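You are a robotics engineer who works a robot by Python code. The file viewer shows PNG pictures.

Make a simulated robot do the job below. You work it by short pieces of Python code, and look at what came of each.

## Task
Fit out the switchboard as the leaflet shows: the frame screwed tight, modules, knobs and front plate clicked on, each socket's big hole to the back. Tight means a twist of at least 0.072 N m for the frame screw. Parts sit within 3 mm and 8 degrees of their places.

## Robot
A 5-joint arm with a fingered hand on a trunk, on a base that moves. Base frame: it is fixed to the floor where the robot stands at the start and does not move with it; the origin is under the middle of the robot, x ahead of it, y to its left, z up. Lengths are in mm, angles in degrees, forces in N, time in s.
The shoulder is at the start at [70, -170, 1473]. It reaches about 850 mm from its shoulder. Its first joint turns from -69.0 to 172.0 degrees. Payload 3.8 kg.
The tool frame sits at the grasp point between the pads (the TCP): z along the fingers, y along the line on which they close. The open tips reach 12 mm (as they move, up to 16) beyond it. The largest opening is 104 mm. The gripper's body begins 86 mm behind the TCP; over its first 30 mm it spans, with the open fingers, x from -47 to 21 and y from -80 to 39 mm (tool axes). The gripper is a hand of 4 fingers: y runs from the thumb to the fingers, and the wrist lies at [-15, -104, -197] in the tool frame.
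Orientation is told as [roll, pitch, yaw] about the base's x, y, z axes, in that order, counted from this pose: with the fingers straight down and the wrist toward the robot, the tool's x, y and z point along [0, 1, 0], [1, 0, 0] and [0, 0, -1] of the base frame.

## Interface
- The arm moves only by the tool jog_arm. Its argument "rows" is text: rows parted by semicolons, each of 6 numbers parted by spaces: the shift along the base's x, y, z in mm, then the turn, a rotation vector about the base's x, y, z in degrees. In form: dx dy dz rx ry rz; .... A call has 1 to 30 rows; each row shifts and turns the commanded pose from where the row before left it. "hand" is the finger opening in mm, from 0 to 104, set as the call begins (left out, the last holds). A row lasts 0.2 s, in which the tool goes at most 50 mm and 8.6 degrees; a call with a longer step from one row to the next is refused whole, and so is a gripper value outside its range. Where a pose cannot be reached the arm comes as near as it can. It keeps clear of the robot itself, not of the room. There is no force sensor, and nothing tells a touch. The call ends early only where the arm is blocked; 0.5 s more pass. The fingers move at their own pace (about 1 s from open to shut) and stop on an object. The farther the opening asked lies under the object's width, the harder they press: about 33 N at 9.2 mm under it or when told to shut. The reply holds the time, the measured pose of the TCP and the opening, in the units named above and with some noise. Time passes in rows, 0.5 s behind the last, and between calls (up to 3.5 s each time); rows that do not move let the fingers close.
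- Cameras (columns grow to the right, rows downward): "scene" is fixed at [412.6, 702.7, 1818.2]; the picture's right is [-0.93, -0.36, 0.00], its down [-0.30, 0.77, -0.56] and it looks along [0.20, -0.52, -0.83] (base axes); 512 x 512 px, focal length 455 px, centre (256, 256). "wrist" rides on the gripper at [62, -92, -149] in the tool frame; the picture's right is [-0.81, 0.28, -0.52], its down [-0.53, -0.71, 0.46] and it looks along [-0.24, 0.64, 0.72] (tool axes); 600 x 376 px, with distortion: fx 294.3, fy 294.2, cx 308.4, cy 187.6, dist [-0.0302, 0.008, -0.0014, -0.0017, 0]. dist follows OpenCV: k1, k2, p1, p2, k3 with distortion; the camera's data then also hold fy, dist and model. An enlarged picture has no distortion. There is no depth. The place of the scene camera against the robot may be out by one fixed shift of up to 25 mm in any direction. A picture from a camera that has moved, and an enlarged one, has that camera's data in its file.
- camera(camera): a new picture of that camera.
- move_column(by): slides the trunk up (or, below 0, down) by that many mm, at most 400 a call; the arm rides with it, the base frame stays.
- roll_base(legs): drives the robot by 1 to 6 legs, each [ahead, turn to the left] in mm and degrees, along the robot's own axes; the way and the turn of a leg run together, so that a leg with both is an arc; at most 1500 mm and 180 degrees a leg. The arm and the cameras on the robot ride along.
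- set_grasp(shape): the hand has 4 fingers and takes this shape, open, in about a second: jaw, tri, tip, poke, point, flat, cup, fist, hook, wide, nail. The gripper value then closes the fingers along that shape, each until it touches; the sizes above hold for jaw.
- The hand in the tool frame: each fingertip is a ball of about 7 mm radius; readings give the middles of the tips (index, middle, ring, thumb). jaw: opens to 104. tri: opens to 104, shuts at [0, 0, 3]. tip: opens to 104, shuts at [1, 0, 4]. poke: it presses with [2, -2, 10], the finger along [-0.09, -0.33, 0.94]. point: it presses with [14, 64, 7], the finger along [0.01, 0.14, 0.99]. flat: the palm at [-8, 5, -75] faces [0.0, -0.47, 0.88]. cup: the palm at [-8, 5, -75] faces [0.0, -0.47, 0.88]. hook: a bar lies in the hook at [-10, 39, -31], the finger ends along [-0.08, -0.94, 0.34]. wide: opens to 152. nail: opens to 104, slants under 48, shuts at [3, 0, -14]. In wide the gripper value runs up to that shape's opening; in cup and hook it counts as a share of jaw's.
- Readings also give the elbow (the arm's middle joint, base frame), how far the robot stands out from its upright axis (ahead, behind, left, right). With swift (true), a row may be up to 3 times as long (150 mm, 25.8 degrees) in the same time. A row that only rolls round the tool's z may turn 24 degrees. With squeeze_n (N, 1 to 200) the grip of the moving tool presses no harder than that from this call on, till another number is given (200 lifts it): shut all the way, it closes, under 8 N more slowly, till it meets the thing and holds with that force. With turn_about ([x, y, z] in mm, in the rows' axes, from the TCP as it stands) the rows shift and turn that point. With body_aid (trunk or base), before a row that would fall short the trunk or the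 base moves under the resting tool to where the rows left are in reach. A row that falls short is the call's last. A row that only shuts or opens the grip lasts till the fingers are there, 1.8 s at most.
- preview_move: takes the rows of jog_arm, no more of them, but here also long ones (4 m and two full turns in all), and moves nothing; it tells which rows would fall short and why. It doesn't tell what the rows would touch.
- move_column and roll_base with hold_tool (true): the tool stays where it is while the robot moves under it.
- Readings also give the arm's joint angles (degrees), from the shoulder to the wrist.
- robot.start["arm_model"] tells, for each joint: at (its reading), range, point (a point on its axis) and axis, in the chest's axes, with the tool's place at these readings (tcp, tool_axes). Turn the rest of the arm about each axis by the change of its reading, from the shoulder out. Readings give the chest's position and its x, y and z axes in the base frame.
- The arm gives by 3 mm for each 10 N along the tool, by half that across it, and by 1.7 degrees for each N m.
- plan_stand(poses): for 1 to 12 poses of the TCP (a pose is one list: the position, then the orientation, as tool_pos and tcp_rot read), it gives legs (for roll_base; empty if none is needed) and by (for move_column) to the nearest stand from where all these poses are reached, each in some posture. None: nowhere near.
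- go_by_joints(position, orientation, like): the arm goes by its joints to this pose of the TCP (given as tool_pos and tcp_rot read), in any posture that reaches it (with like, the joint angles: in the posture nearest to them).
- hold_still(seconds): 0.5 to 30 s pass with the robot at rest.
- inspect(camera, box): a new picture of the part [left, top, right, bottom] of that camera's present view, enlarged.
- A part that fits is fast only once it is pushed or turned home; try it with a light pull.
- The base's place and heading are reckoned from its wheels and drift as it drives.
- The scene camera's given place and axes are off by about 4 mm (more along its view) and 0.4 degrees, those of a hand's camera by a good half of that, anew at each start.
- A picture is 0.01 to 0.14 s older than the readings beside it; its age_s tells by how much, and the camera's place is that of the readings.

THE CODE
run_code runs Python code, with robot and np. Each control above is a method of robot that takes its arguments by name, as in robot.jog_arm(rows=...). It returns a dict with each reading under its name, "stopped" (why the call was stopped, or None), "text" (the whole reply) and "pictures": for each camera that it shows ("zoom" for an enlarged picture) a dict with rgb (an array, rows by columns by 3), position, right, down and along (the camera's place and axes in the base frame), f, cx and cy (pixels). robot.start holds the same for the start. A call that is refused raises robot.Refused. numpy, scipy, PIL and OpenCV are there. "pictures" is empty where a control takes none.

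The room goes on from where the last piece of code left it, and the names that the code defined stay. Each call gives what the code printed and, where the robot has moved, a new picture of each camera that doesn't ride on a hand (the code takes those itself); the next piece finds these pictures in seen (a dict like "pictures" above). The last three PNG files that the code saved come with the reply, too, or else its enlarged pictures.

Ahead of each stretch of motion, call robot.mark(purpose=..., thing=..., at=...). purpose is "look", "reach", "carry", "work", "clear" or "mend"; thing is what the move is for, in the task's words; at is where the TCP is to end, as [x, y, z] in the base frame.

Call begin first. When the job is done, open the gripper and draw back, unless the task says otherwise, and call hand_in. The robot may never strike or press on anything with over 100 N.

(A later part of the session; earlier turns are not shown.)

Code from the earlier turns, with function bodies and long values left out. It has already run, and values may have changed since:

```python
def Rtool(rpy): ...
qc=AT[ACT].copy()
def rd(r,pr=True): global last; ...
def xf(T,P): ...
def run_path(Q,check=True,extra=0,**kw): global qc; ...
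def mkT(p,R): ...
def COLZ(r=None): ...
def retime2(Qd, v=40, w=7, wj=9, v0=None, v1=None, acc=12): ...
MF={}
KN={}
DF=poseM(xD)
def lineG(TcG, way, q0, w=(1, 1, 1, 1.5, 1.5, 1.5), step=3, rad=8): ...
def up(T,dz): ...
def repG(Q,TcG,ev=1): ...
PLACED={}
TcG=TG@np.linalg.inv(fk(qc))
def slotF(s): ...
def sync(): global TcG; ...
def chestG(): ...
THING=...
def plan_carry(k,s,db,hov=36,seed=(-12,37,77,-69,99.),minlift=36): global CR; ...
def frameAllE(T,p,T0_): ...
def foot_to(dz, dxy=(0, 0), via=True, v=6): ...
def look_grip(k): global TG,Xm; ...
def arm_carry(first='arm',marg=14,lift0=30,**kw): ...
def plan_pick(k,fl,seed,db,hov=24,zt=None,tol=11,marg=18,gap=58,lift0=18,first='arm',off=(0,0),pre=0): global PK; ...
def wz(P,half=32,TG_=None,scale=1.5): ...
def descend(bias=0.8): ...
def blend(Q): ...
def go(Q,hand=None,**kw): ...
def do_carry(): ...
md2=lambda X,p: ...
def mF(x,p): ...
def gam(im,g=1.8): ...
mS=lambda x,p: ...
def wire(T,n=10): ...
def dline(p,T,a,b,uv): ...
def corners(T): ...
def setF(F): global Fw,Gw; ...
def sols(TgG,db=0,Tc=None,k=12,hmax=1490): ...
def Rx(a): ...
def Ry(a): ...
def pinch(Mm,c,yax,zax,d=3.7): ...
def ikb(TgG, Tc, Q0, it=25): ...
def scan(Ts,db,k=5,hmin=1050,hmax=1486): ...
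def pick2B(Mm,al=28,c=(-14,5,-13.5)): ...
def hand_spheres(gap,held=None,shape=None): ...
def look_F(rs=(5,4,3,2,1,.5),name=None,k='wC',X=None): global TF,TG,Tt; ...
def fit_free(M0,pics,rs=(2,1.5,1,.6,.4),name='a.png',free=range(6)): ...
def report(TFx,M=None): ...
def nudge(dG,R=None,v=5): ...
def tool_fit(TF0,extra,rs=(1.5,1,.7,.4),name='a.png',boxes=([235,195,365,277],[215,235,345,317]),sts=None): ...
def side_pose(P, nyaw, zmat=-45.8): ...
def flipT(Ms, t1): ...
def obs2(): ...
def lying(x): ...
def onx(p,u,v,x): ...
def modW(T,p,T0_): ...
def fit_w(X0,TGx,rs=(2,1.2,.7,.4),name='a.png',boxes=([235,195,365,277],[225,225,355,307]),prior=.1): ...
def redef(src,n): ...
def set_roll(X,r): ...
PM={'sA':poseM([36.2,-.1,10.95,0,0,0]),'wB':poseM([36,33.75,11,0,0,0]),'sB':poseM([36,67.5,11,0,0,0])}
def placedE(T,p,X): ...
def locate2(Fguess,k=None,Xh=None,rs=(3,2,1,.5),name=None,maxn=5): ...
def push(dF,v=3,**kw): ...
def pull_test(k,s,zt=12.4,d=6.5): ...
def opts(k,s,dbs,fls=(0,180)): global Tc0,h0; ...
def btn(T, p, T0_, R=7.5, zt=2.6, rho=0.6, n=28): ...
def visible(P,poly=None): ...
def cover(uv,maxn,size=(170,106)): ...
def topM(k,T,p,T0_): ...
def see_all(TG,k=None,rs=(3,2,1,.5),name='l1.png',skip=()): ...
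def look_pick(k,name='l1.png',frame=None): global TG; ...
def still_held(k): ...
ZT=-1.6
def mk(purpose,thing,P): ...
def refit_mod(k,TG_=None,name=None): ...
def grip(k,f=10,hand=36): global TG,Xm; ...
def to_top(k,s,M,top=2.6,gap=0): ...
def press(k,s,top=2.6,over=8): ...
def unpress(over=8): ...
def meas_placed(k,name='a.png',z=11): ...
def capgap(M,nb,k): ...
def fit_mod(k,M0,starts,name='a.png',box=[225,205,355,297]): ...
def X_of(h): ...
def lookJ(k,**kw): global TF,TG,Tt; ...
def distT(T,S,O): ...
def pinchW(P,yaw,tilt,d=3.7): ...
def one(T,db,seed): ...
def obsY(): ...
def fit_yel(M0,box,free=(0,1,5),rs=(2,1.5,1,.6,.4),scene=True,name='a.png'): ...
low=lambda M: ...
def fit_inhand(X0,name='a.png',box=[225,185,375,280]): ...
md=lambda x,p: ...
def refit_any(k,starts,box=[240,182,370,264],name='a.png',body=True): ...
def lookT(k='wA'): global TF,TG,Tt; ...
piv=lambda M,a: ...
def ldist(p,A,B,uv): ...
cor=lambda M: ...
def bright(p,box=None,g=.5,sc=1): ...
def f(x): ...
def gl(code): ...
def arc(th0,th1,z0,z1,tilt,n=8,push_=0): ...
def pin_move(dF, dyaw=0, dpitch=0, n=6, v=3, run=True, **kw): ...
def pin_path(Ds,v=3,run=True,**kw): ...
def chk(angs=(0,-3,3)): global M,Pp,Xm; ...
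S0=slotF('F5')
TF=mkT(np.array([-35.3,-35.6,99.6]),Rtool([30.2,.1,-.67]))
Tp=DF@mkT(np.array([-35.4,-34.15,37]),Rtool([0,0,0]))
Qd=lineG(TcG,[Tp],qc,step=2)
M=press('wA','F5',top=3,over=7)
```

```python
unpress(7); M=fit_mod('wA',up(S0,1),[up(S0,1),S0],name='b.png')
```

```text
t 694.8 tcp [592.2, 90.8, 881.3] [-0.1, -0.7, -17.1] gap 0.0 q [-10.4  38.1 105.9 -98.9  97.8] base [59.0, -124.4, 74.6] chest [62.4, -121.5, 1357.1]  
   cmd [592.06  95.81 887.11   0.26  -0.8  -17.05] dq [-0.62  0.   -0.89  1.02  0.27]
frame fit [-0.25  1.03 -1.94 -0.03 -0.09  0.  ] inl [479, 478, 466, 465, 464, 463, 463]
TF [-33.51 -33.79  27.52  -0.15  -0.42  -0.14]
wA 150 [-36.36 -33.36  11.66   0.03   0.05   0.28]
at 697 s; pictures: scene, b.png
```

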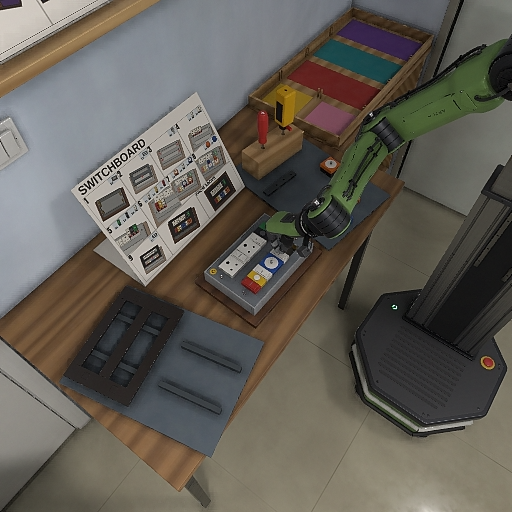

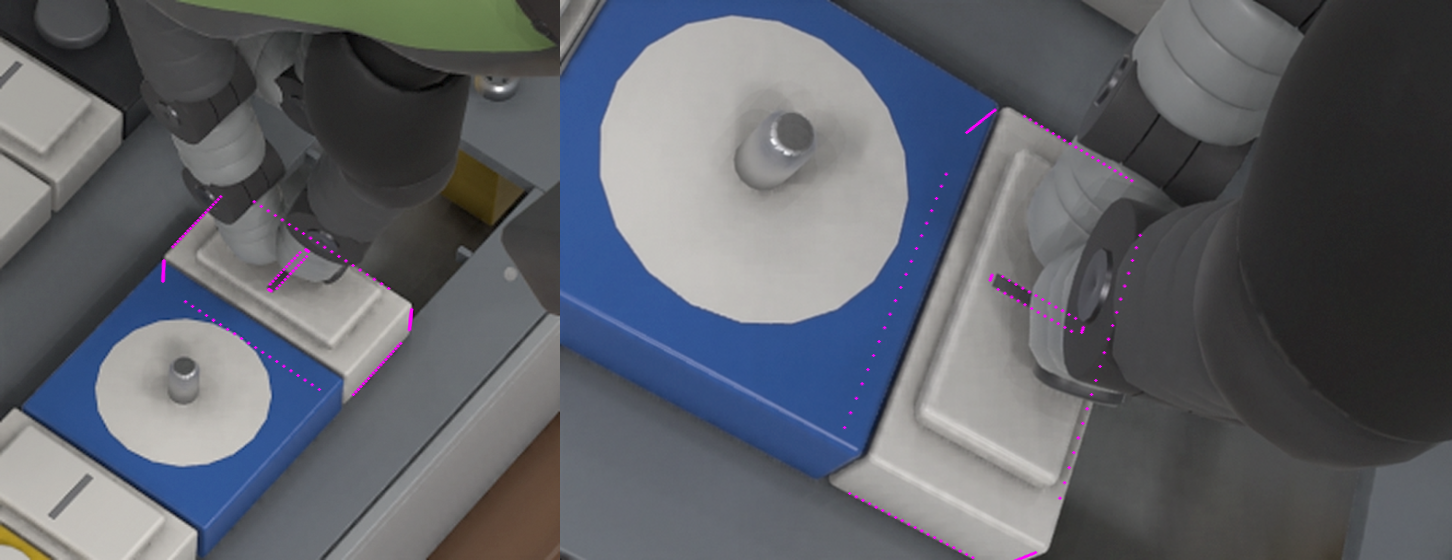

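```python
M=pull_test('wA','F5')
```

```text
t 699.4 tcp [590.6, 91.2, 867.0] [0.1, 0.3, -17.0] gap 52.6 q [-10.6  37.  103.9 -96.4  97.8] base [59.0, -124.4, 74.6] chest [62.8, -121.5, 1357.2]  
   cmd [592.11  91.21 865.56   0.11   0.34 -16.98] dq [-0.01 -0.02  0.22 -0.3   0.04]
frame fit [-1.87  0.03  2.82 -0.2  -0.04 -0.06] inl [454, 453, 448]
TF [-34.91 -34.71  12.75   0.09   0.54   0.05]
t 700.5 tcp [590.8, 90.8, 866.7] [0.1, 0.3, -17.0] gap 40.9 q [-10.6  37.  103.9 -96.4  97.8] base [59.0, -124.4, 74.6] chest [62.8, -121.5, 1357.2]  
[[0.3, 25.7, 3.7], [-8.6, -4.3, -50.9], [-25.7, -7.5, -58.9], [-0.6, -29.3, 2.3]]
t 701.6 tcp [589.7, 91.6, 874.9] [0.0, 0.0, -17.1] gap 35.1 q [-10.4  37.4 104.9 -97.7  97.7] base [59.0, -124.4, 74.6] chest [62.5, -121.6, 1357.3]  
   cmd [590.97  91.04 872.96   0.03  -0.08 -17.1 ] dq [ 0.19 -0.01 -0.1  -0.09 -0.15]
[[1.0, 22.1, 3.9], [-7.3, -4.5, -54.4], [-25.1, -5.0, -62.6], [0.2, -23.3, 2.5]]
frame fit [ 1.05 -0.36 -1.19  0.    0.05  0.02] inl [350, 343, 342]
TF [-35.47 -33.59  20.12  -0.02   0.08   0.01]
wA 133 [-36.21 -33.59  11.23  -0.11  -0.08   0.32]
at 702 s; pictures: scene, a.png
```

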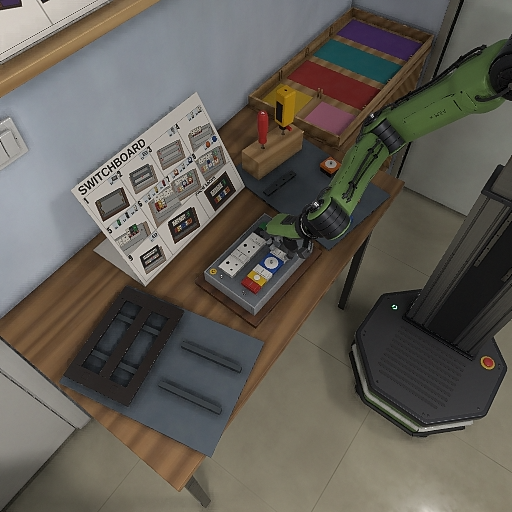

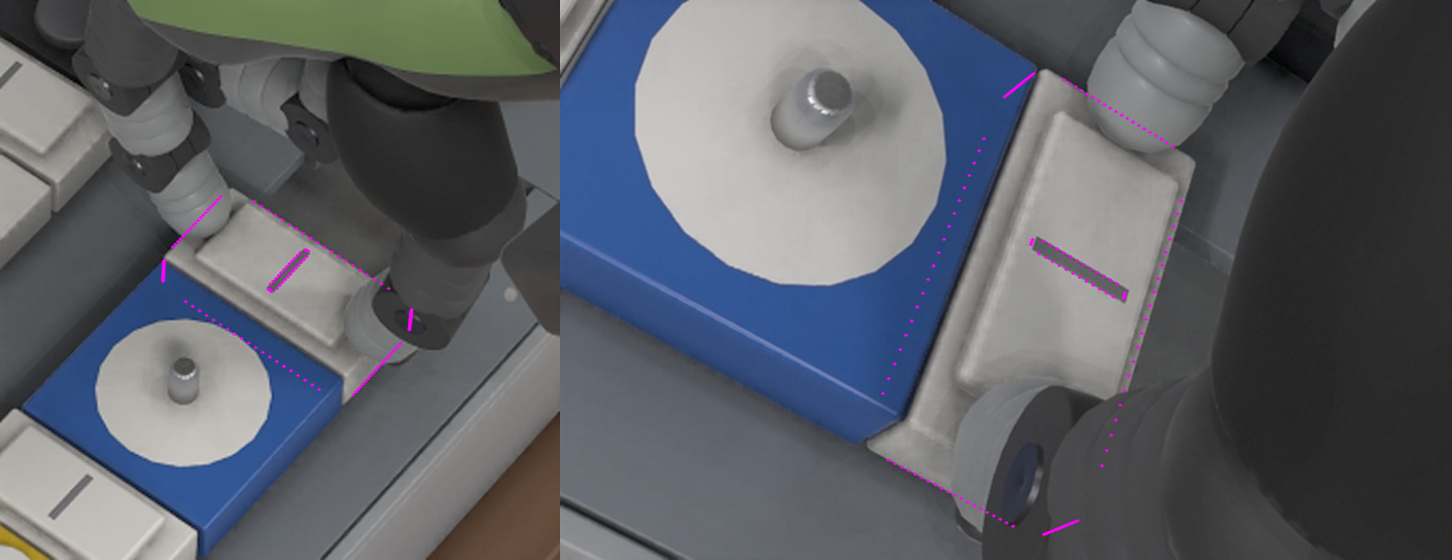

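```python
PLACED['wA']=slotF('F5'); PM['wA']=M; frameAllE.c.clear()
```

```text
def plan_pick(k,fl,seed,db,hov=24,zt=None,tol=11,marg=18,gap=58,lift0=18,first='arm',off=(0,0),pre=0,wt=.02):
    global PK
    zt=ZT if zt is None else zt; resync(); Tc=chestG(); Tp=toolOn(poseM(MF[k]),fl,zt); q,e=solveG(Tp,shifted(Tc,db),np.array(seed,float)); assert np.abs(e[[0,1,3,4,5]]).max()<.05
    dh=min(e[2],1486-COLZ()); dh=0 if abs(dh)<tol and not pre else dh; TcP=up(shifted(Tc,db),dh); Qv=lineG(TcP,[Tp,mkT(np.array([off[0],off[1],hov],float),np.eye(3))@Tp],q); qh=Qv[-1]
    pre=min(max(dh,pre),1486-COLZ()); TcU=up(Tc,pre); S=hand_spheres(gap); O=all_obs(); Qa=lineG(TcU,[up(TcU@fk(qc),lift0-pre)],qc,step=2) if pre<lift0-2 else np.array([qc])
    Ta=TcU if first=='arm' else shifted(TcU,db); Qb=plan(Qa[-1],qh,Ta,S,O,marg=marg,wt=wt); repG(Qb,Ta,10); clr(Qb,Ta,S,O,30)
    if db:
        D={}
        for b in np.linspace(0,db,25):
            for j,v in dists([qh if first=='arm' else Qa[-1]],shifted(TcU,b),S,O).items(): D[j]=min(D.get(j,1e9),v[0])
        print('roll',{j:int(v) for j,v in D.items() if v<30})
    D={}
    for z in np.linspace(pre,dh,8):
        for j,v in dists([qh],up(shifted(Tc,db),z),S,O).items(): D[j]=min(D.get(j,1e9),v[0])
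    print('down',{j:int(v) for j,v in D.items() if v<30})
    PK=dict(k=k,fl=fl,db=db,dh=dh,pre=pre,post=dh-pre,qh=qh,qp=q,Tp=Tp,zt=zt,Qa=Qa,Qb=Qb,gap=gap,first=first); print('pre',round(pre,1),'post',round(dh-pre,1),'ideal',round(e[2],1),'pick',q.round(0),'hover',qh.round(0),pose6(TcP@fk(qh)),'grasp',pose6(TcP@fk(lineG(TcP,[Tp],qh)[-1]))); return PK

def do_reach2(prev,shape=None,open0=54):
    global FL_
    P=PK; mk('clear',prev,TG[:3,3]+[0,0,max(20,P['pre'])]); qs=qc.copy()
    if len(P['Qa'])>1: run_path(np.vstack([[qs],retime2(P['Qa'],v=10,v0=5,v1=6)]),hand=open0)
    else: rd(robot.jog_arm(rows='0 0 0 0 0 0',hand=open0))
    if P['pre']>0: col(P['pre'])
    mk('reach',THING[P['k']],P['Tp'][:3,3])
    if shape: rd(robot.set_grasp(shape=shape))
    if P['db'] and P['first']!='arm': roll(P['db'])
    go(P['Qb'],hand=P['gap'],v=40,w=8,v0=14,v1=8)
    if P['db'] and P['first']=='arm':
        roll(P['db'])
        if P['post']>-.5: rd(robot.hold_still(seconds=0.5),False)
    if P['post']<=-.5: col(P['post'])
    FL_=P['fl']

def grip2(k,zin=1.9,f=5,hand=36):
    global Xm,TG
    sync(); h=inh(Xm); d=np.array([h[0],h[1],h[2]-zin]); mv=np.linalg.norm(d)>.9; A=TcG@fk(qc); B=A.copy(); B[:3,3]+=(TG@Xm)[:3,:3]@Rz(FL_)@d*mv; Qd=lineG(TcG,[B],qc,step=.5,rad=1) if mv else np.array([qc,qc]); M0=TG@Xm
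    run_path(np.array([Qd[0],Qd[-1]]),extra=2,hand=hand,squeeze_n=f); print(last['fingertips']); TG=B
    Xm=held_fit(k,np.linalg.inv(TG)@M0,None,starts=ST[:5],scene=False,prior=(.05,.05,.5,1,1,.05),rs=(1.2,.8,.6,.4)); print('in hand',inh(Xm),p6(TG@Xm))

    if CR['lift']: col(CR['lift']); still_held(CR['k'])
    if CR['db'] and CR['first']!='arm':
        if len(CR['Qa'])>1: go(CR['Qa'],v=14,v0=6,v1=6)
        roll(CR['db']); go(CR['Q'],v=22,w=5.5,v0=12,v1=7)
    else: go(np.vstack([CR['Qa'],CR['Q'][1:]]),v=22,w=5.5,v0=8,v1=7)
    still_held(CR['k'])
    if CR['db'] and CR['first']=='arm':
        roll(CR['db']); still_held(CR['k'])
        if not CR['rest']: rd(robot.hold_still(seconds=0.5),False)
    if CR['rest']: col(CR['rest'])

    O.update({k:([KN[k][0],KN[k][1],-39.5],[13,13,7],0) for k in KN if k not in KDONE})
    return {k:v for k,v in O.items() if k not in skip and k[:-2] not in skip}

at 702 s; pictures: none, as the robot has not moved
```

```python
print(MF['ora'], KN, COLZ(), chestG().round(2), DF.round(2))
opts('ora','F6',range(-60,181,20))
```

```text
[  24.03 -407.56  -15.5     0.      0.   -101.53] {'kb': array([-115.51, -273.29,  -39.82,   12.77,   13.49]), 'ko': array([ -95.12, -349.75,  -40.56,   12.47,   16.52])} 1360.0 [[   0.02   -1.      0.   -502.76]
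 [   1.      0.02    0.   -371.08]
 [  -0.      0.      1.    505.71]
 [   0.      0.      0.      1.  ]] [[ 1.    0.05  0.   -6.86]
 [-0.05  1.   -0.   -5.03]
 [-0.    0.    1.    0.  ]
 [ 0.    0.    0.    1.  ]]
-60 - | [-46  41  50  30  48] h1485 m19 | [  -5   37  106 -103   94] h1320 m12
-40 - | [-46  40  46  34  47] h1488 m20 | [  -9   37  106 -100   97] h1339 m15
-20 - | [-45  39  42  38  46] h1488 m20 | [-13  38 106 -97  99] h1355 m18
0 - | [-45  38  38  42  45] h1487 m20 | [-17  38 107 -94 102] h1367 m20
20 - | [-45  37  34  46  45] h1485 m20 | [-21  39 108 -92 104] h1377 m22
40 - | [-45  36  30  50  44] h1480 m21 | [-25  40 109 -90 107] h1385 m24
60 - | [-45  36  25  54  43] h1474 m21 | [-29  41 110 -88 110] h1390 m26
80 - | [-44  35  21  58  43] h1465 m18 | [-33  42 111 -86 112] h1394 m28
100 - | [-44  35  16  63  43] h1454 m14 | [-37  43 112 -85 115] h1395 m29
120 - | [-44  35  11  68  42] h1440 m8 | [-41  45 114 -83 119] h1394 m25
140 - | [-44  35   6  73  42] h1422 m3 | [-45  47 116 -82 123] h1391 m20
160 - | - | [-50  49 118 -81 127] h1386 m15
180 - | [ 136  145    6  -85 -138] h1383 m1 | [-56  53 120 -80 133] h1377 m9
at 702 s; pictures: none, as the robot has not moved
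```

```python
sh=last['shape']; last['shape']='tri'
P=plan_pick('ora',180,(-45,38,38,42,45),0,first='arm',marg=22,hov=30)
last['shape']=sh
print(THING, ZT)
```

```text
[-10.  37. 105. -98.  98.] [-43. -37. 146.] [-0.1  0.1 -3.1]
[-29.  43. 105. -80.  99.] [ -22. -131.   94.] [-5.  -0.9  8.8]
[-46.  50. 103. -60.  97.] [  -7. -210.   66.] [-8.5  3.1 24.6]
[-57.  56.  98. -38.  92.] [  -1. -259.   53.] [-7.9  9.7 41.6]
[-61.  57.  91. -19.  84.] [   3. -288.   44.] [-3.9 13.5 56.4]
[-62.  55.  81.  -1.  74.] [   9. -319.   34.] [ 0.3 13.4 67.7]
[-61.  51.  70.  16.  65.] [  18. -361.   28.] [ 3.3 10.9 75.8]
[-58.  47.  58.  31.  57.] [  25. -395.   24.] [ 4.3  6.7 80. ]
[-52.  42.  46.  41.  51.] [  25. -407.   11.] [ 3.8  1.4 80.8]
[-52.  42.  46.  41.  51.] [  25. -407.   11.] [ 3.8  1.4 80.8]
{'ora': 15, 'ora_s': 25}
down {'ora': 15, 'ora_s': 25}
pre 126.0 post 0.0 ideal 127.9 pick [-45.  38.  38.  42.  45.] hover [-52.  42.  46.  41.  51.] [  25.24 -406.98   11.15    3.82    1.44   80.83] grasp [  24.23 -406.88  -17.19    0.2     0.06   78.59]
{'sA': 'first socket', 'sB': 'second socket', 'wA': 'white switch', 'wB': 'white switch', 'wC': 'white switch', 'wD': 'white switch', 'blk': 'black module', 'grn': 'green module', 'red': 'red module', 'yel': 'yellow module', 'blu': 'blue dimmer', 'ora': 'orange dimmer'} -1.6
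at 702 s; pictures: none, as the robot has not moved
```

```python
do_reach2('white switch','tri'); look_pick('ora')
```

```text
t 702.6 tcp [590.4, 91.9, 872.3] [0.0, 0.1, -17.1] gap 52.1 q [-10.4  37.4 104.8 -97.6  97.7] base [59.0, -124.4, 74.6] chest [62.6, -121.5, 1357.2]  
t 704.4 tcp [590.9, 91.4, 999.5] [0.0, 0.2, -17.1] gap 52.2 q [-10.5  37.2 104.4 -97.1  97.7] base [59.0, -124.4, 74.6] chest [61.6, -121.9, 1487.2]  
t 705.3 tcp [591.2, 91.3, 999.3] [0.0, 0.1, -17.1] gap 94.7 q [-10.5  37.3 104.6 -97.3  97.7] base [59.0, -124.4, 74.6] chest [61.1, -122.2, 1484.8]  
t 710.0 tcp [566.7, -284.1, 867.7] [3.9, 1.3, 66.8] gap 57.7 q [-52.6  42.4  46.4  41.4  51.1] base [59.0, -124.4, 74.6] chest [60.9, -122.4, 1484.9]  
   cmd [ 566.95 -284.41  866.16    3.63    1.35   66.87] dq [-0.2   0.01  0.11  0.16  0.22]
['ora'] fit [-0.   -1.13  0.19 -0.04  0.18 -0.11] [229, 225, 224]
read [  24.24 -407.14   11.77    4.17    1.39   80.73] 
seen [  24.2  -406.02   11.58    4.      1.32   80.84] 
goal [  24.17 -406.87  -17.1     0.      0.     78.47]
at 710 s; pictures: scene, l1.png
```

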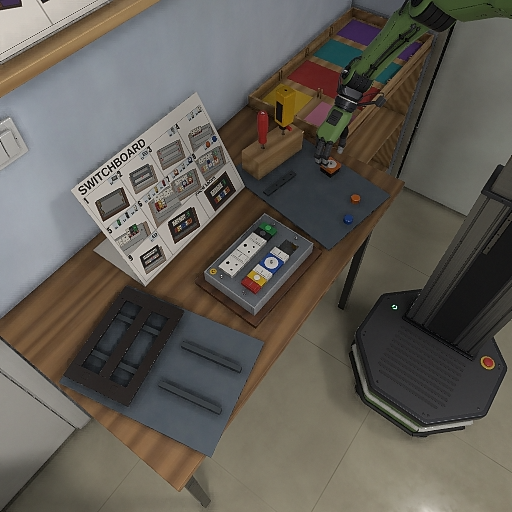

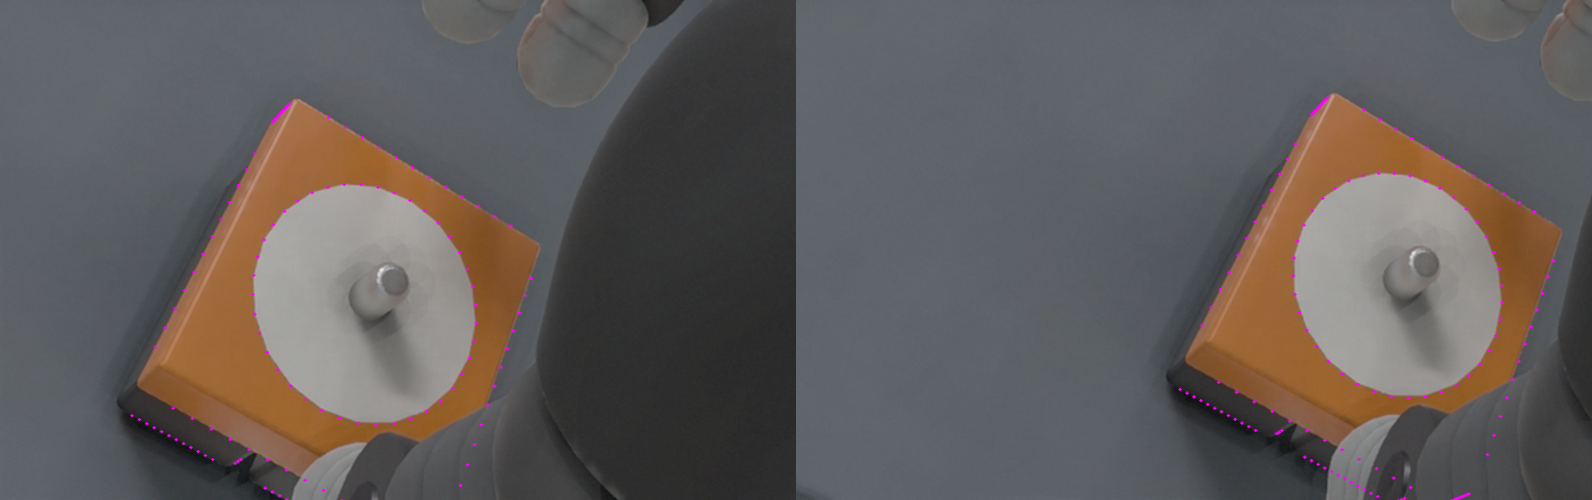

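```python
descend(0.3); look_grip('ora')
```

```text
end [  24.2  -406.87  -17.45    0.11    0.03   78.54]
t 711.4 tcp [568.3, -283.2, 836.9] [-0.3, 0.0, 64.8] gap 57.7 q [-45.6  38.1  38.4  41.6  45.4] base [59.0, -124.4, 74.6] chest [61.0, -122.4, 1484.8]  
   cmd [ 565.65 -285.89  837.62    0.      0.08   64.53] dq [ 0.09  0.09  0.   -0.1  -0.34]
['ora'] fit [-0.5  -2.21  1.53 -0.1   0.65 -0.18] [191, 187, 186, 171, 169, 169, 168]
read [  24.61 -408.55  -15.88   -0.      0.11   78.72] 
seen [  25.3  -406.3   -17.39   -0.63   -0.12   78.9 ] 
goal [  24.17 -406.87  -17.1     0.      0.     78.47]
n 107 sd [0.11 0.06 0.2  0.05 0.12 0.11]
by neighbours [ 0.77 -0.99  1.91 -0.62 -0.13 -0.43] own [ 0.6  -0.89  1.71 -0.61 -0.42 -0.43]
at 711 s; pictures: scene, l1.png
```

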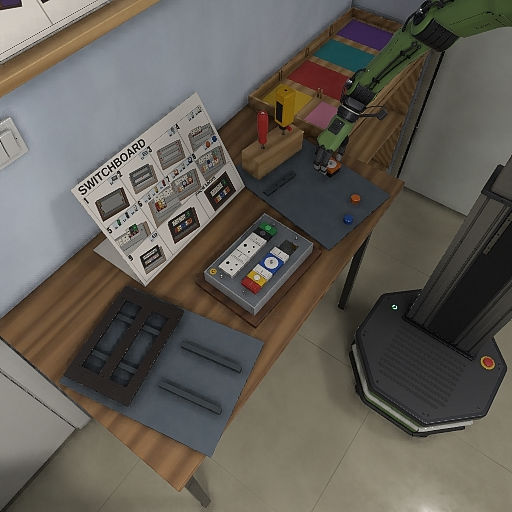

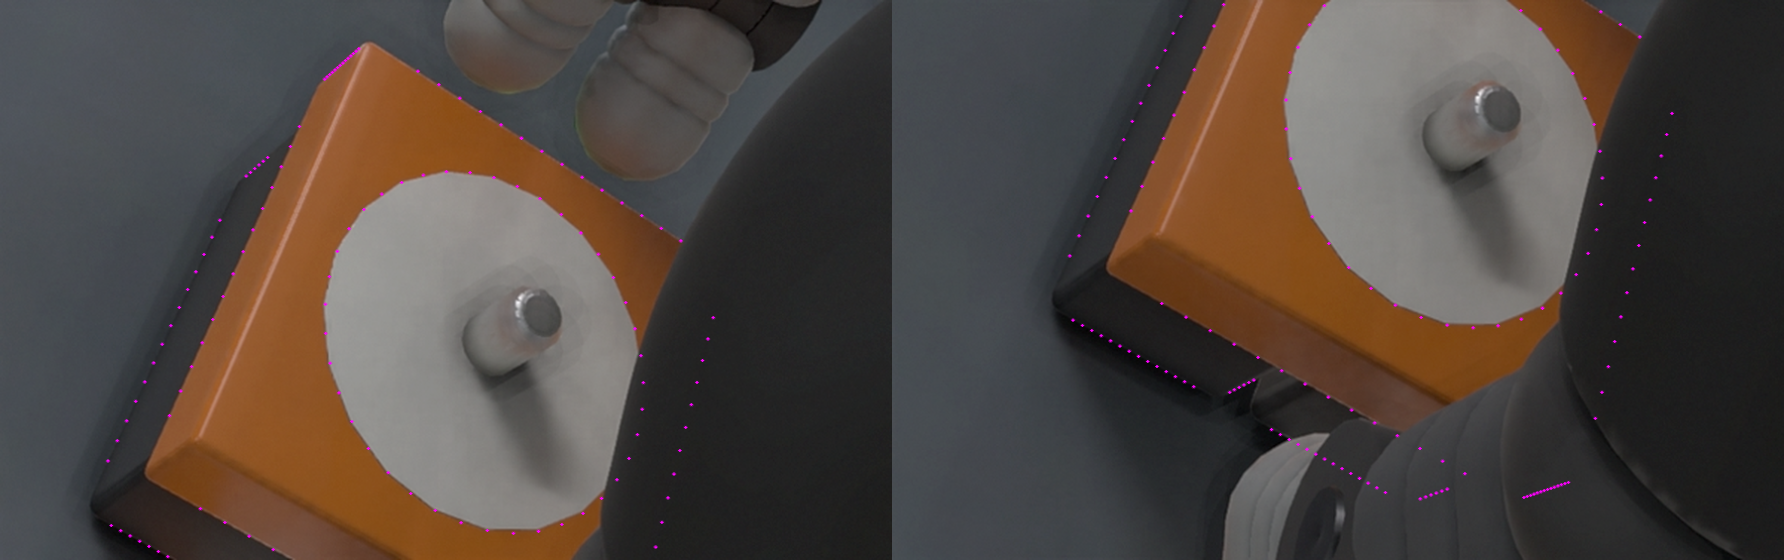

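```python
grip2('ora',zin=1.9,f=8,hand=24)
plan_carry('ora','F6',0,hov=42,minlift=0,seed=(-17,38,107,-94,102))
arm_carry('arm',marg=20,lift0=44)
```

```text
t 712.4 tcp [569.9, -284.1, 836.6] [-0.4, 0.0, 64.7] gap 40.2 q [-45.4  38.1  38.2  41.6  45.5] base [59.0, -124.4, 74.6] chest [61.2, -122.7, 1484.8]  
   cmd [ 568.25 -285.21  837.4    -0.4     0.02   64.76] dq [ 0.03 -0.01  0.02 -0.03  0.12]
[[9.8, 26.6, 4.0], [-8.5, 25.1, 4.6], [-25.1, -7.4, -57.8], [0.2, -28.1, 3.1]]
n 104 sd [0.1  0.05 0.17 0.19 0.09 0.11]
in hand [ 1.07 -1.75  1.93 -0.09 -0.44 -0.42] [  24.22 -407.29  -15.68    0.54   -0.31 -101.53]
lift 0 then -90.3 h place 1374 [-18.  40. 109. -97. 102.] [-45.05 -72.18  50.83  -0.14  -1.93  -2.71]
[-55.  44.  48.  42.  53.] [  28. -406.   24.] [ 4.7  1.9 82.2]
[-59.  53.  66.  31.  56.] [  15. -324.   46.] [ 5.8  2.2 89.5]
[-60.  62.  81.  17.  61.] [  -7. -238.   69.] [ 4.9  3.2 93.8]
[-57.  69.  93.  -0.  68.] [ -25. -157.   94.] [ 1.3  3.2 90.9]
[-51.  69. 103. -20.  76.] [ -38. -100.  119.] [-1.7  0.4 79.3]
[-44.  63. 109. -40.  83.] [-45. -72. 134.] [-1.3 -3.1 61.2]
[-36.  54. 113. -60.  89.] [-47. -65. 140.] [ 0.7 -4.2 40. ]
[-27.  46. 112. -79.  95.] [-43. -67. 140.] [ 1.2 -3.2 18.4]
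[-18.  40. 109. -97. 102.] [-45. -72. 141.] [-0.1 -1.9 -2.7]
[-18.  40. 109. -97. 102.] [-45. -72. 141.] [-0.1 -1.9 -2.7]
{}
at 712 s; pictures: scene, l1.png
```

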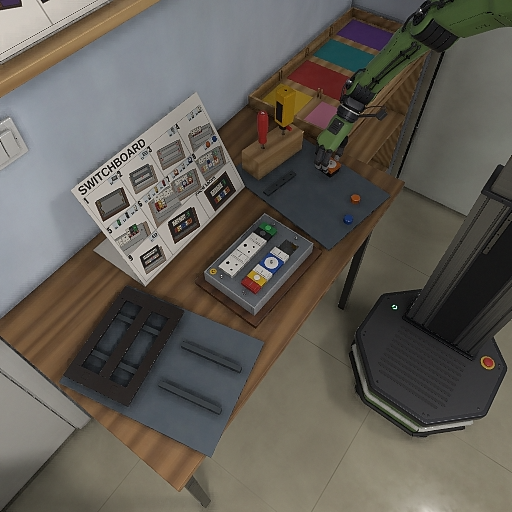

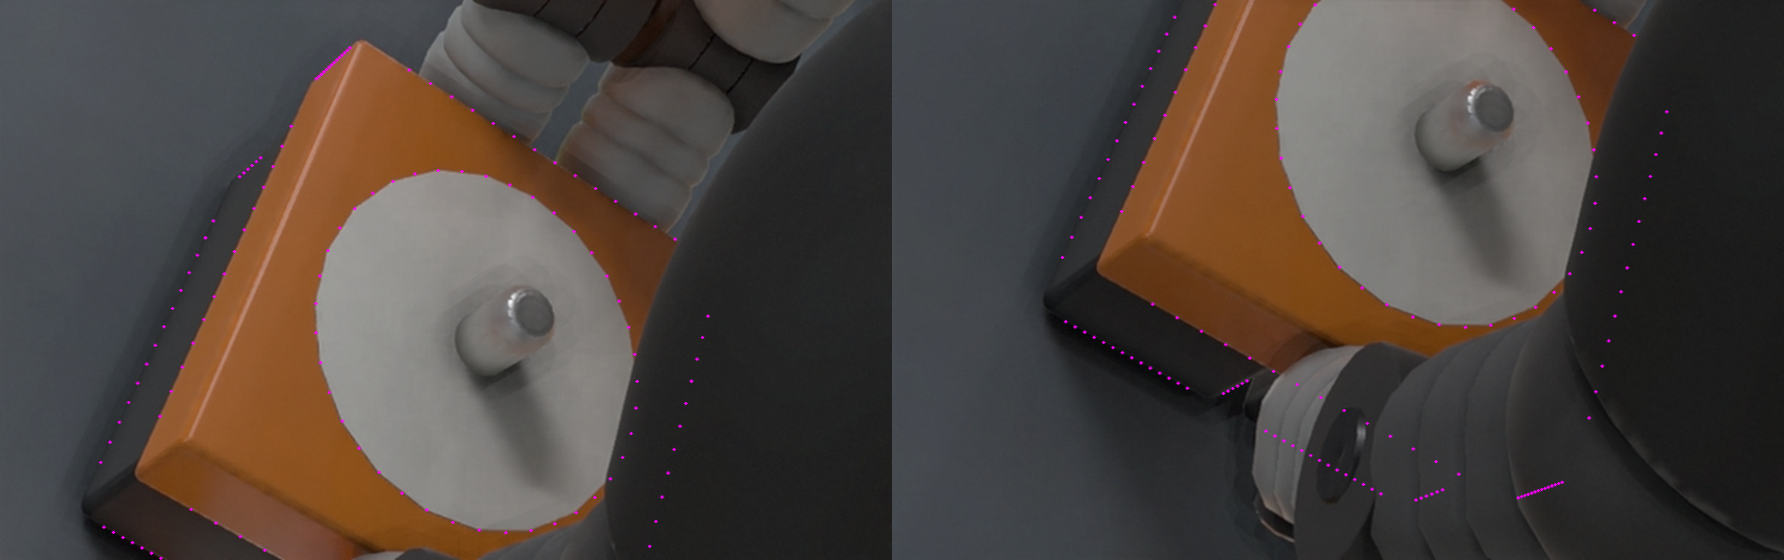

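```python
arm_carry('arm',marg=22,lift0=26)
do_carry(); M=look_arrive('ora')
```

```text
[-51.  42.  45.  41.  50.] [  27. -406.    7.] [ 2.5  1.  80.8]
[-57.  49.  62.  30.  55.] [  17. -344.   27.] [ 4.   2.7 85. ]
[-60.  57.  77.  16.  61.] [   1. -275.   50.] [ 3.9  5.  87.5]
[-59.  64.  90.  -2.  69.] [ -15. -202.   73.] [ 0.9  6.2 84.9]
[-54.  66. 101. -21.  77.] [ -29. -141.   98.] [-2.4  3.8 74.8]
[-47.  62. 108. -41.  84.] [ -38. -101.  119.] [-2.7 -0.6 58.3]
[-38.  54. 112. -61.  90.] [-43. -82. 132.] [-0.6 -3.1 38.3]
[-28.  46. 112. -79.  96.] [-42. -75. 137.] [ 0.7 -3.  17.6]
[-18.  40. 109. -97. 102.] [-45. -72. 141.] [-0.1 -1.9 -2.7]
[-18.  40. 109. -97. 102.] [-45. -72. 141.] [-0.1 -1.9 -2.7]
{'table': 22}
t 718.8 tcp [583.0, 56.2, 995.8] [0.1, -1.7, -14.9] gap 39.2 q [-19.   40.3 109.7 -94.7 102. ] base [59.0, -124.4, 74.6] chest [61.0, -121.8, 1484.8]  
t 719.5 tcp [581.1, 55.1, 996.9] [0.2, -1.6, -17.1] gap 39.2 q [-18.   39.8 109.4 -96.3 102.9] base [59.0, -124.4, 74.6] chest [61.0, -122.5, 1484.8]  
   cmd [581.89  56.33 996.2   -0.21  -1.62 -16.95] dq [-0.38  0.08  0.29  0.3   0.6 ]
n 115 sd [0.12 0.05 0.21 0.19 0.12 0.11]
held [-0.09  0.68 -0.31 -0.28  0.26  0.65]
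t 721.1 tcp [581.9, 57.1, 906.8] [0.2, -1.6, -17.1] gap 39.2 q [-17.9  39.8 109.5 -96.4 102.7] base [59.0, -124.4, 74.6] chest [61.0, -121.3, 1393.4]  
n 96 sd [0.14 0.06 0.24 0.21 0.16 0.11]
frame fit [ 0.1  -0.13 -0.27 -0.02 -0.18  0.13] inl [618, 615, 555]
joint [ 0.43 -0.03 -1.1   0.08 -0.28  0.09 -0.3   0.11 -0.59  0.39  0.23  0.08] n 794 sd [0.06 0.04 0.1  0.02 0.02 0.02 0.07 0.04 0.13 0.13 0.11 0.1 ]
TF [-33.64 -68.93  51.81   0.25  -1.53   0.1 ] in hand [ 0.68 -1.32  0.93 -0.15  0.18 -0.78] 
module [-35.04 -67.62  52.71   0.43  -1.71  -0.68] foot [-34.15 -67.41  22.73] slot [-36.  -67.5]
at 721 s; pictures: scene, l1.png, a.png
```

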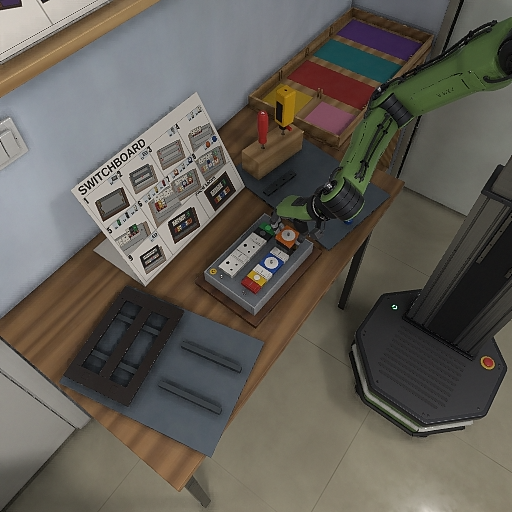

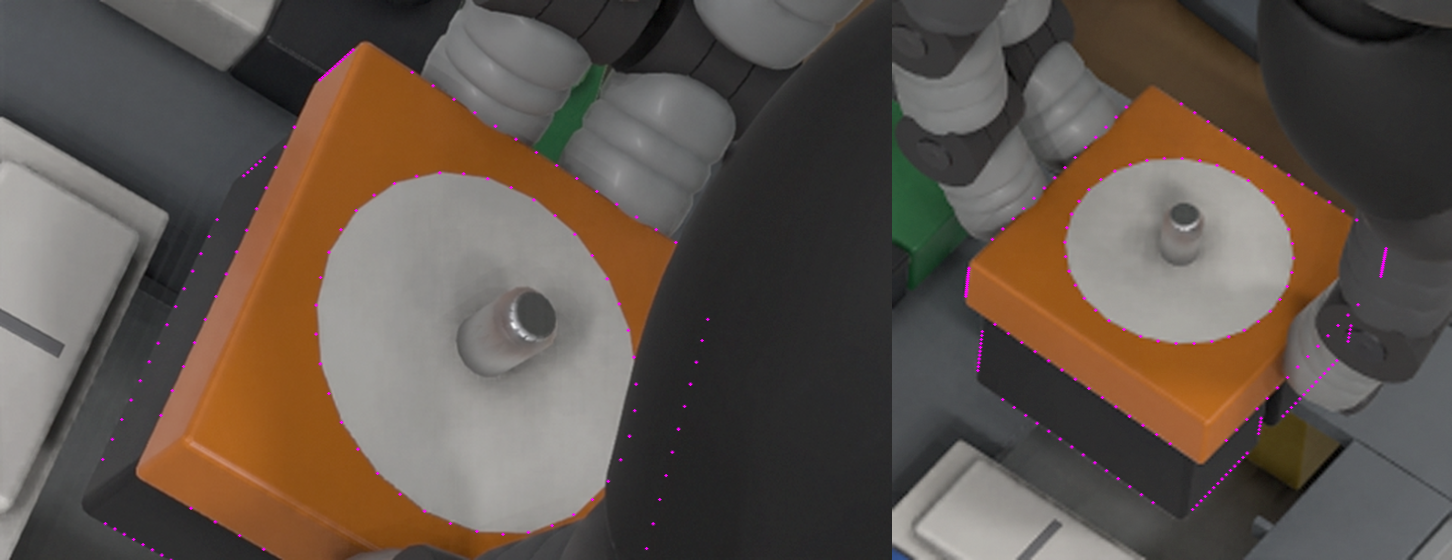

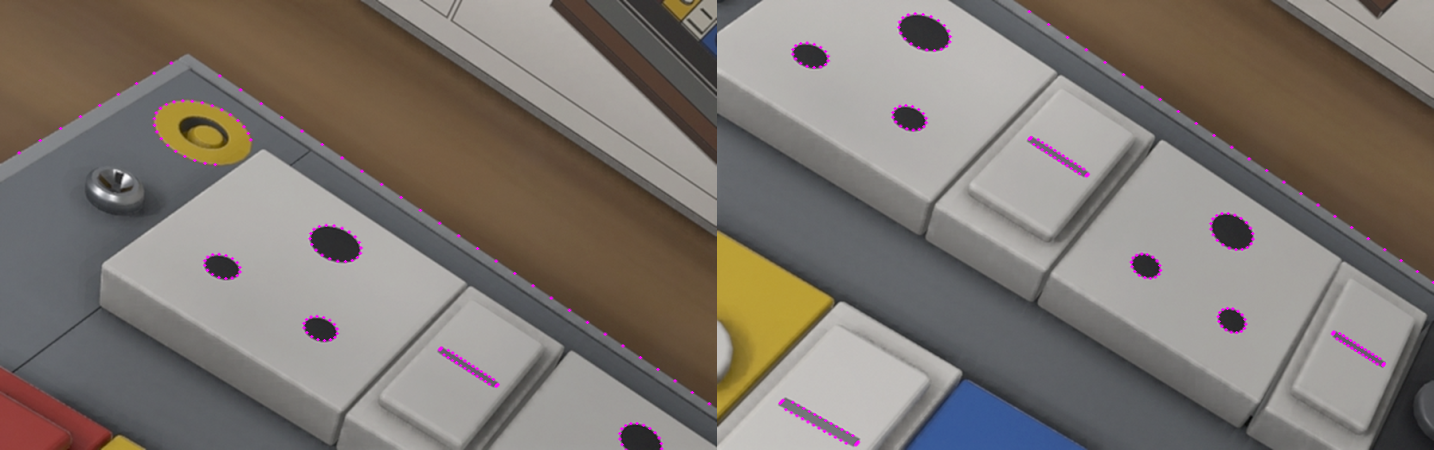

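```python
foot_to(22,(0,-.1),lean=.3,yaw=0)
M=lookJ('ora',body=False,pX=(1,1,1,4,1,.1)); print(capgap(M,'wA','ora'))
```

```text
end module [-36.08 -67.76  33.     0.3   -0.16  -0.  ]
t 722.5 tcp [580.8, 56.9, 886.0] [-0.4, -0.1, -16.1] gap 39.1 q [-17.7  38.3 106.1 -92.8 101.3] base [59.0, -124.4, 74.6] chest [61.4, -121.3, 1393.4]  
   cmd [580.27  58.06 885.64   0.09  -0.02 -16.22] dq [ 0.02  0.02 -0.06 -0.24 -0.34]
frame fit [ 0.08  0.18  0.01  0.01 -0.12 -0.05] inl [539, 538, 538, 537, 536, 535, 535, 535, 532]
joint [ 0.14  0.08 -0.29  0.01 -0.07  0.    0.07 -0.13  0.03 -0.09 -0.07 -0.52] n 689 sd [0.06 0.03 0.08 0.02 0.02 0.02 0.08 0.05 0.14 0.13 0.18 0.09]
TF [-34.03 -70.3   31.68  -0.28  -0.01   0.93] in hand [ 0.75 -1.45  0.97 -0.25  0.11 -1.3 ] 
module [-35.5  -68.87  32.64  -0.02  -0.13  -0.37] foot [-35.43 -68.88   2.64] slot [-36.  -67.5]
[1.87 2.41]
at 723 s; pictures: scene, l1.png, a.png
```

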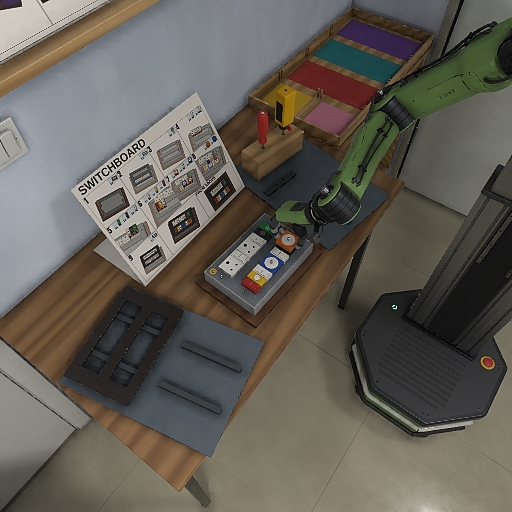

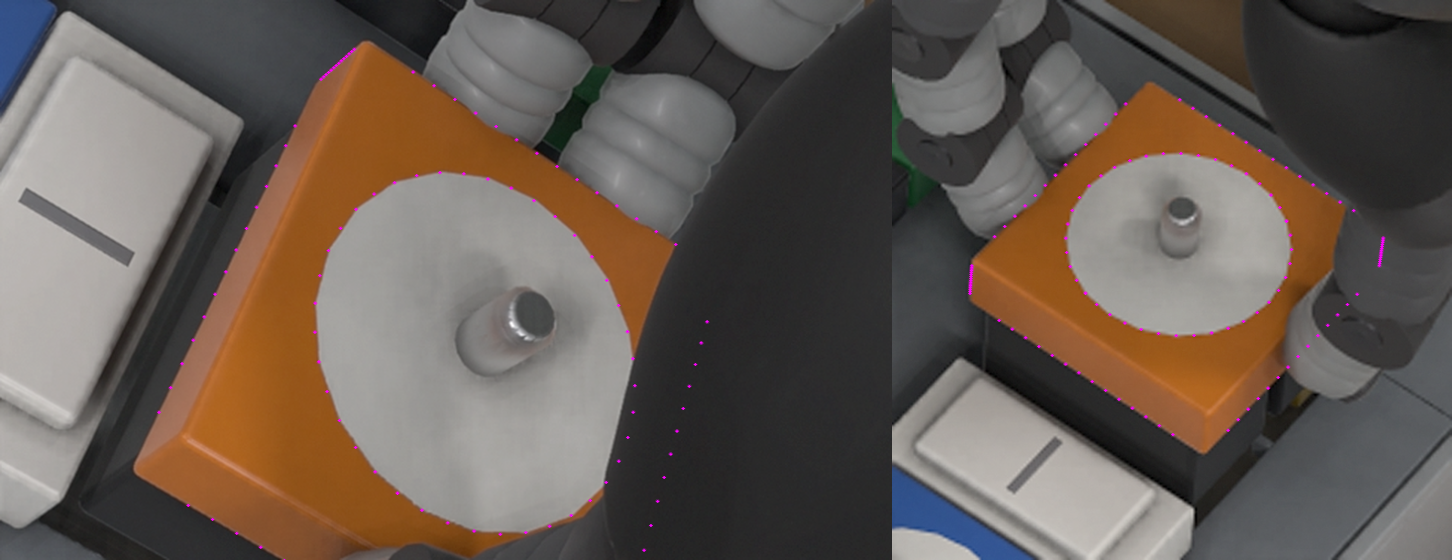

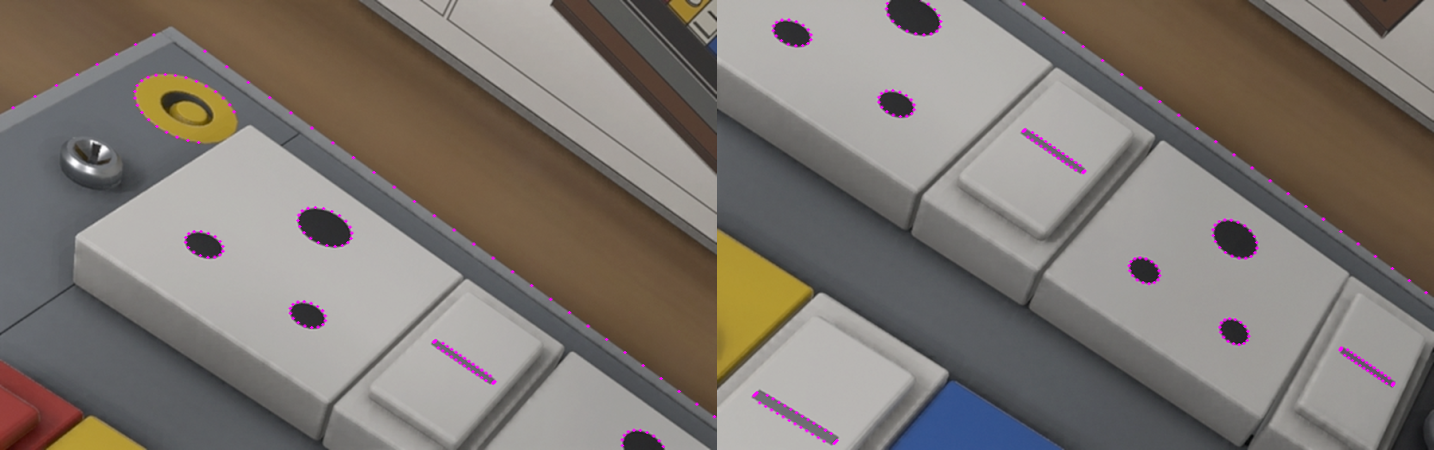

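```python
foot_to(19.6,(0,-.1),lean=.1,yaw=0,v=3)
M=lookJ('ora',body=False,pX=(1,1,1,4,1,.1)); print(capgap(M,'wA','ora'))
```

```text
end module [-35.95 -67.65  30.6    0.1    0.1    0.  ]
t 723.0 tcp [580.4, 57.5, 883.4] [0.1, 0.2, -16.1] gap 39.0 q [-17.6  38.  105.7 -92.2 101.4] base [59.0, -124.4, 74.6] chest [61.4, -121.3, 1393.4]  
   cmd [580.39  58.1  883.51  -0.2    0.12 -15.74] dq [ 0.03 -0.13 -0.03 -0.08  0.4 ]
frame fit [ 0.45 -0.44 -1.16 -0.04 -0.16 -0.02] inl [584, 581, 569, 569, 568, 561, 557, 553, 276]
joint [ 0.16  0.11 -0.41 -0.   -0.15 -0.01 -0.28  0.33 -0.4  -1.2  -0.1   0.68] n 692 sd [0.07 0.04 0.12 0.02 0.03 0.02 0.1  0.05 0.18 0.14 0.18 0.11]
TF [-35.35 -68.68  29.85   0.07   0.34   0.89] in hand [ 0.47 -1.11  0.57 -1.45  0.02 -0.62] 
module [-36.54 -67.59  30.42   1.51   0.32   0.28] foot [-36.71 -66.8    0.43] slot [-36.  -67.5]
[0.55 0.58]
at 723 s; pictures: scene, l1.png, a.png
```

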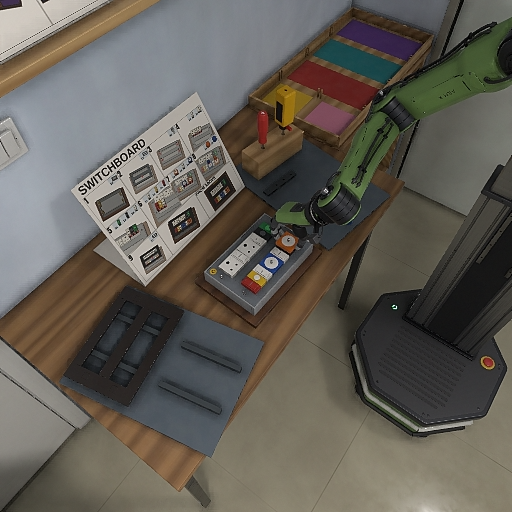

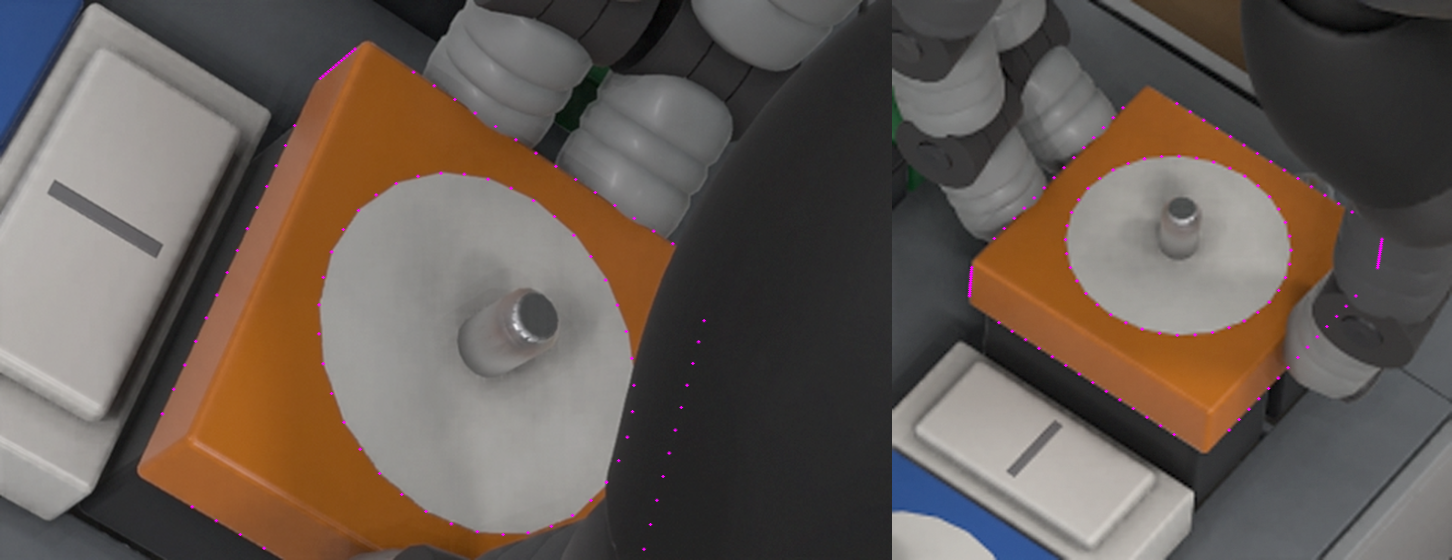

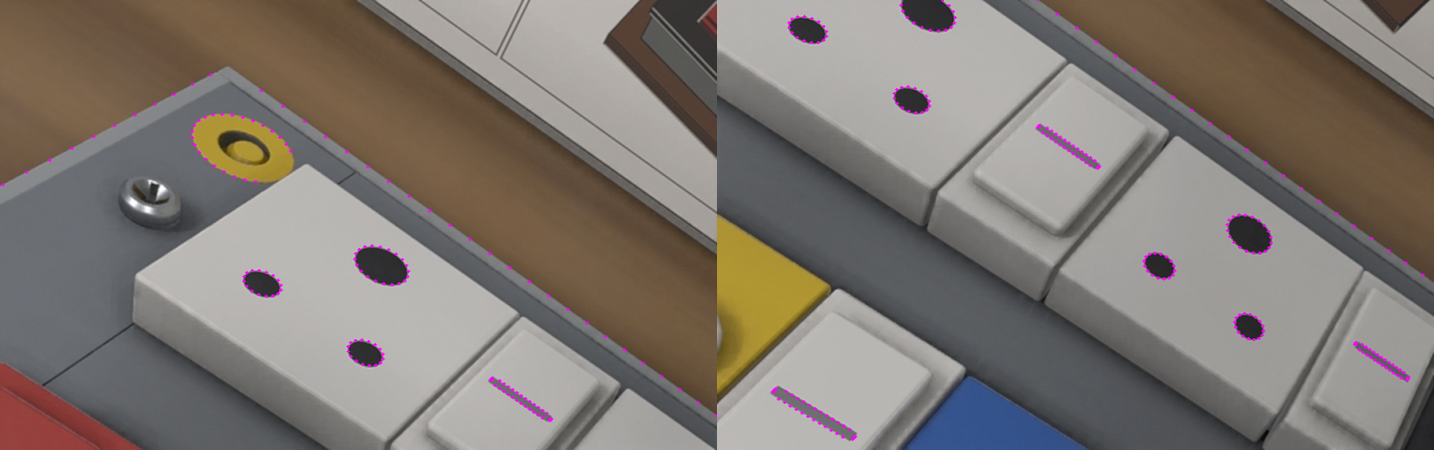

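```python
push([.55,-.4,-6],v=3)
M=lookJ('ora',body=False,pX=(1,1,1,1,1,.1)); print(capgap(M,'wA','ora'))
```

```text
t 723.9 tcp [580.1, 57.4, 877.5] [0.0, 0.6, -16.1] gap 39.0 q [-17.6  37.7 104.7 -91.  101.4] base [59.0, -124.4, 74.6] chest [61.5, -121.4, 1393.4]  
   cmd [580.25  57.47 877.02  -0.02   0.59 -16.16] dq [-0.06  0.07  0.12  0.05  0.12]
frame fit [-0.66  0.9   0.98 -0.03 -0.24 -0.13] inl [510, 499, 493]
joint [-1.12  0.33  0.94 -0.22 -0.05 -0.25 -0.05  0.04 -0.15 -0.02  0.38 -0.02] n 644 sd [0.07 0.03 0.11 0.02 0.03 0.02 0.1  0.06 0.18 0.15 0.21 0.1 ]
TF [-35.04 -69.34  24.42   0.04   0.85   0.8 ] in hand [ 0.42 -1.07  0.41 -1.47  0.39 -0.65] 
module [-36.17 -68.29  24.85   1.49   0.46   0.15] foot [-36.41 -67.5   -5.14] slot [-36.  -67.5]
[1.2  1.33]
at 724 s; pictures: scene, l1.png, a.png
```

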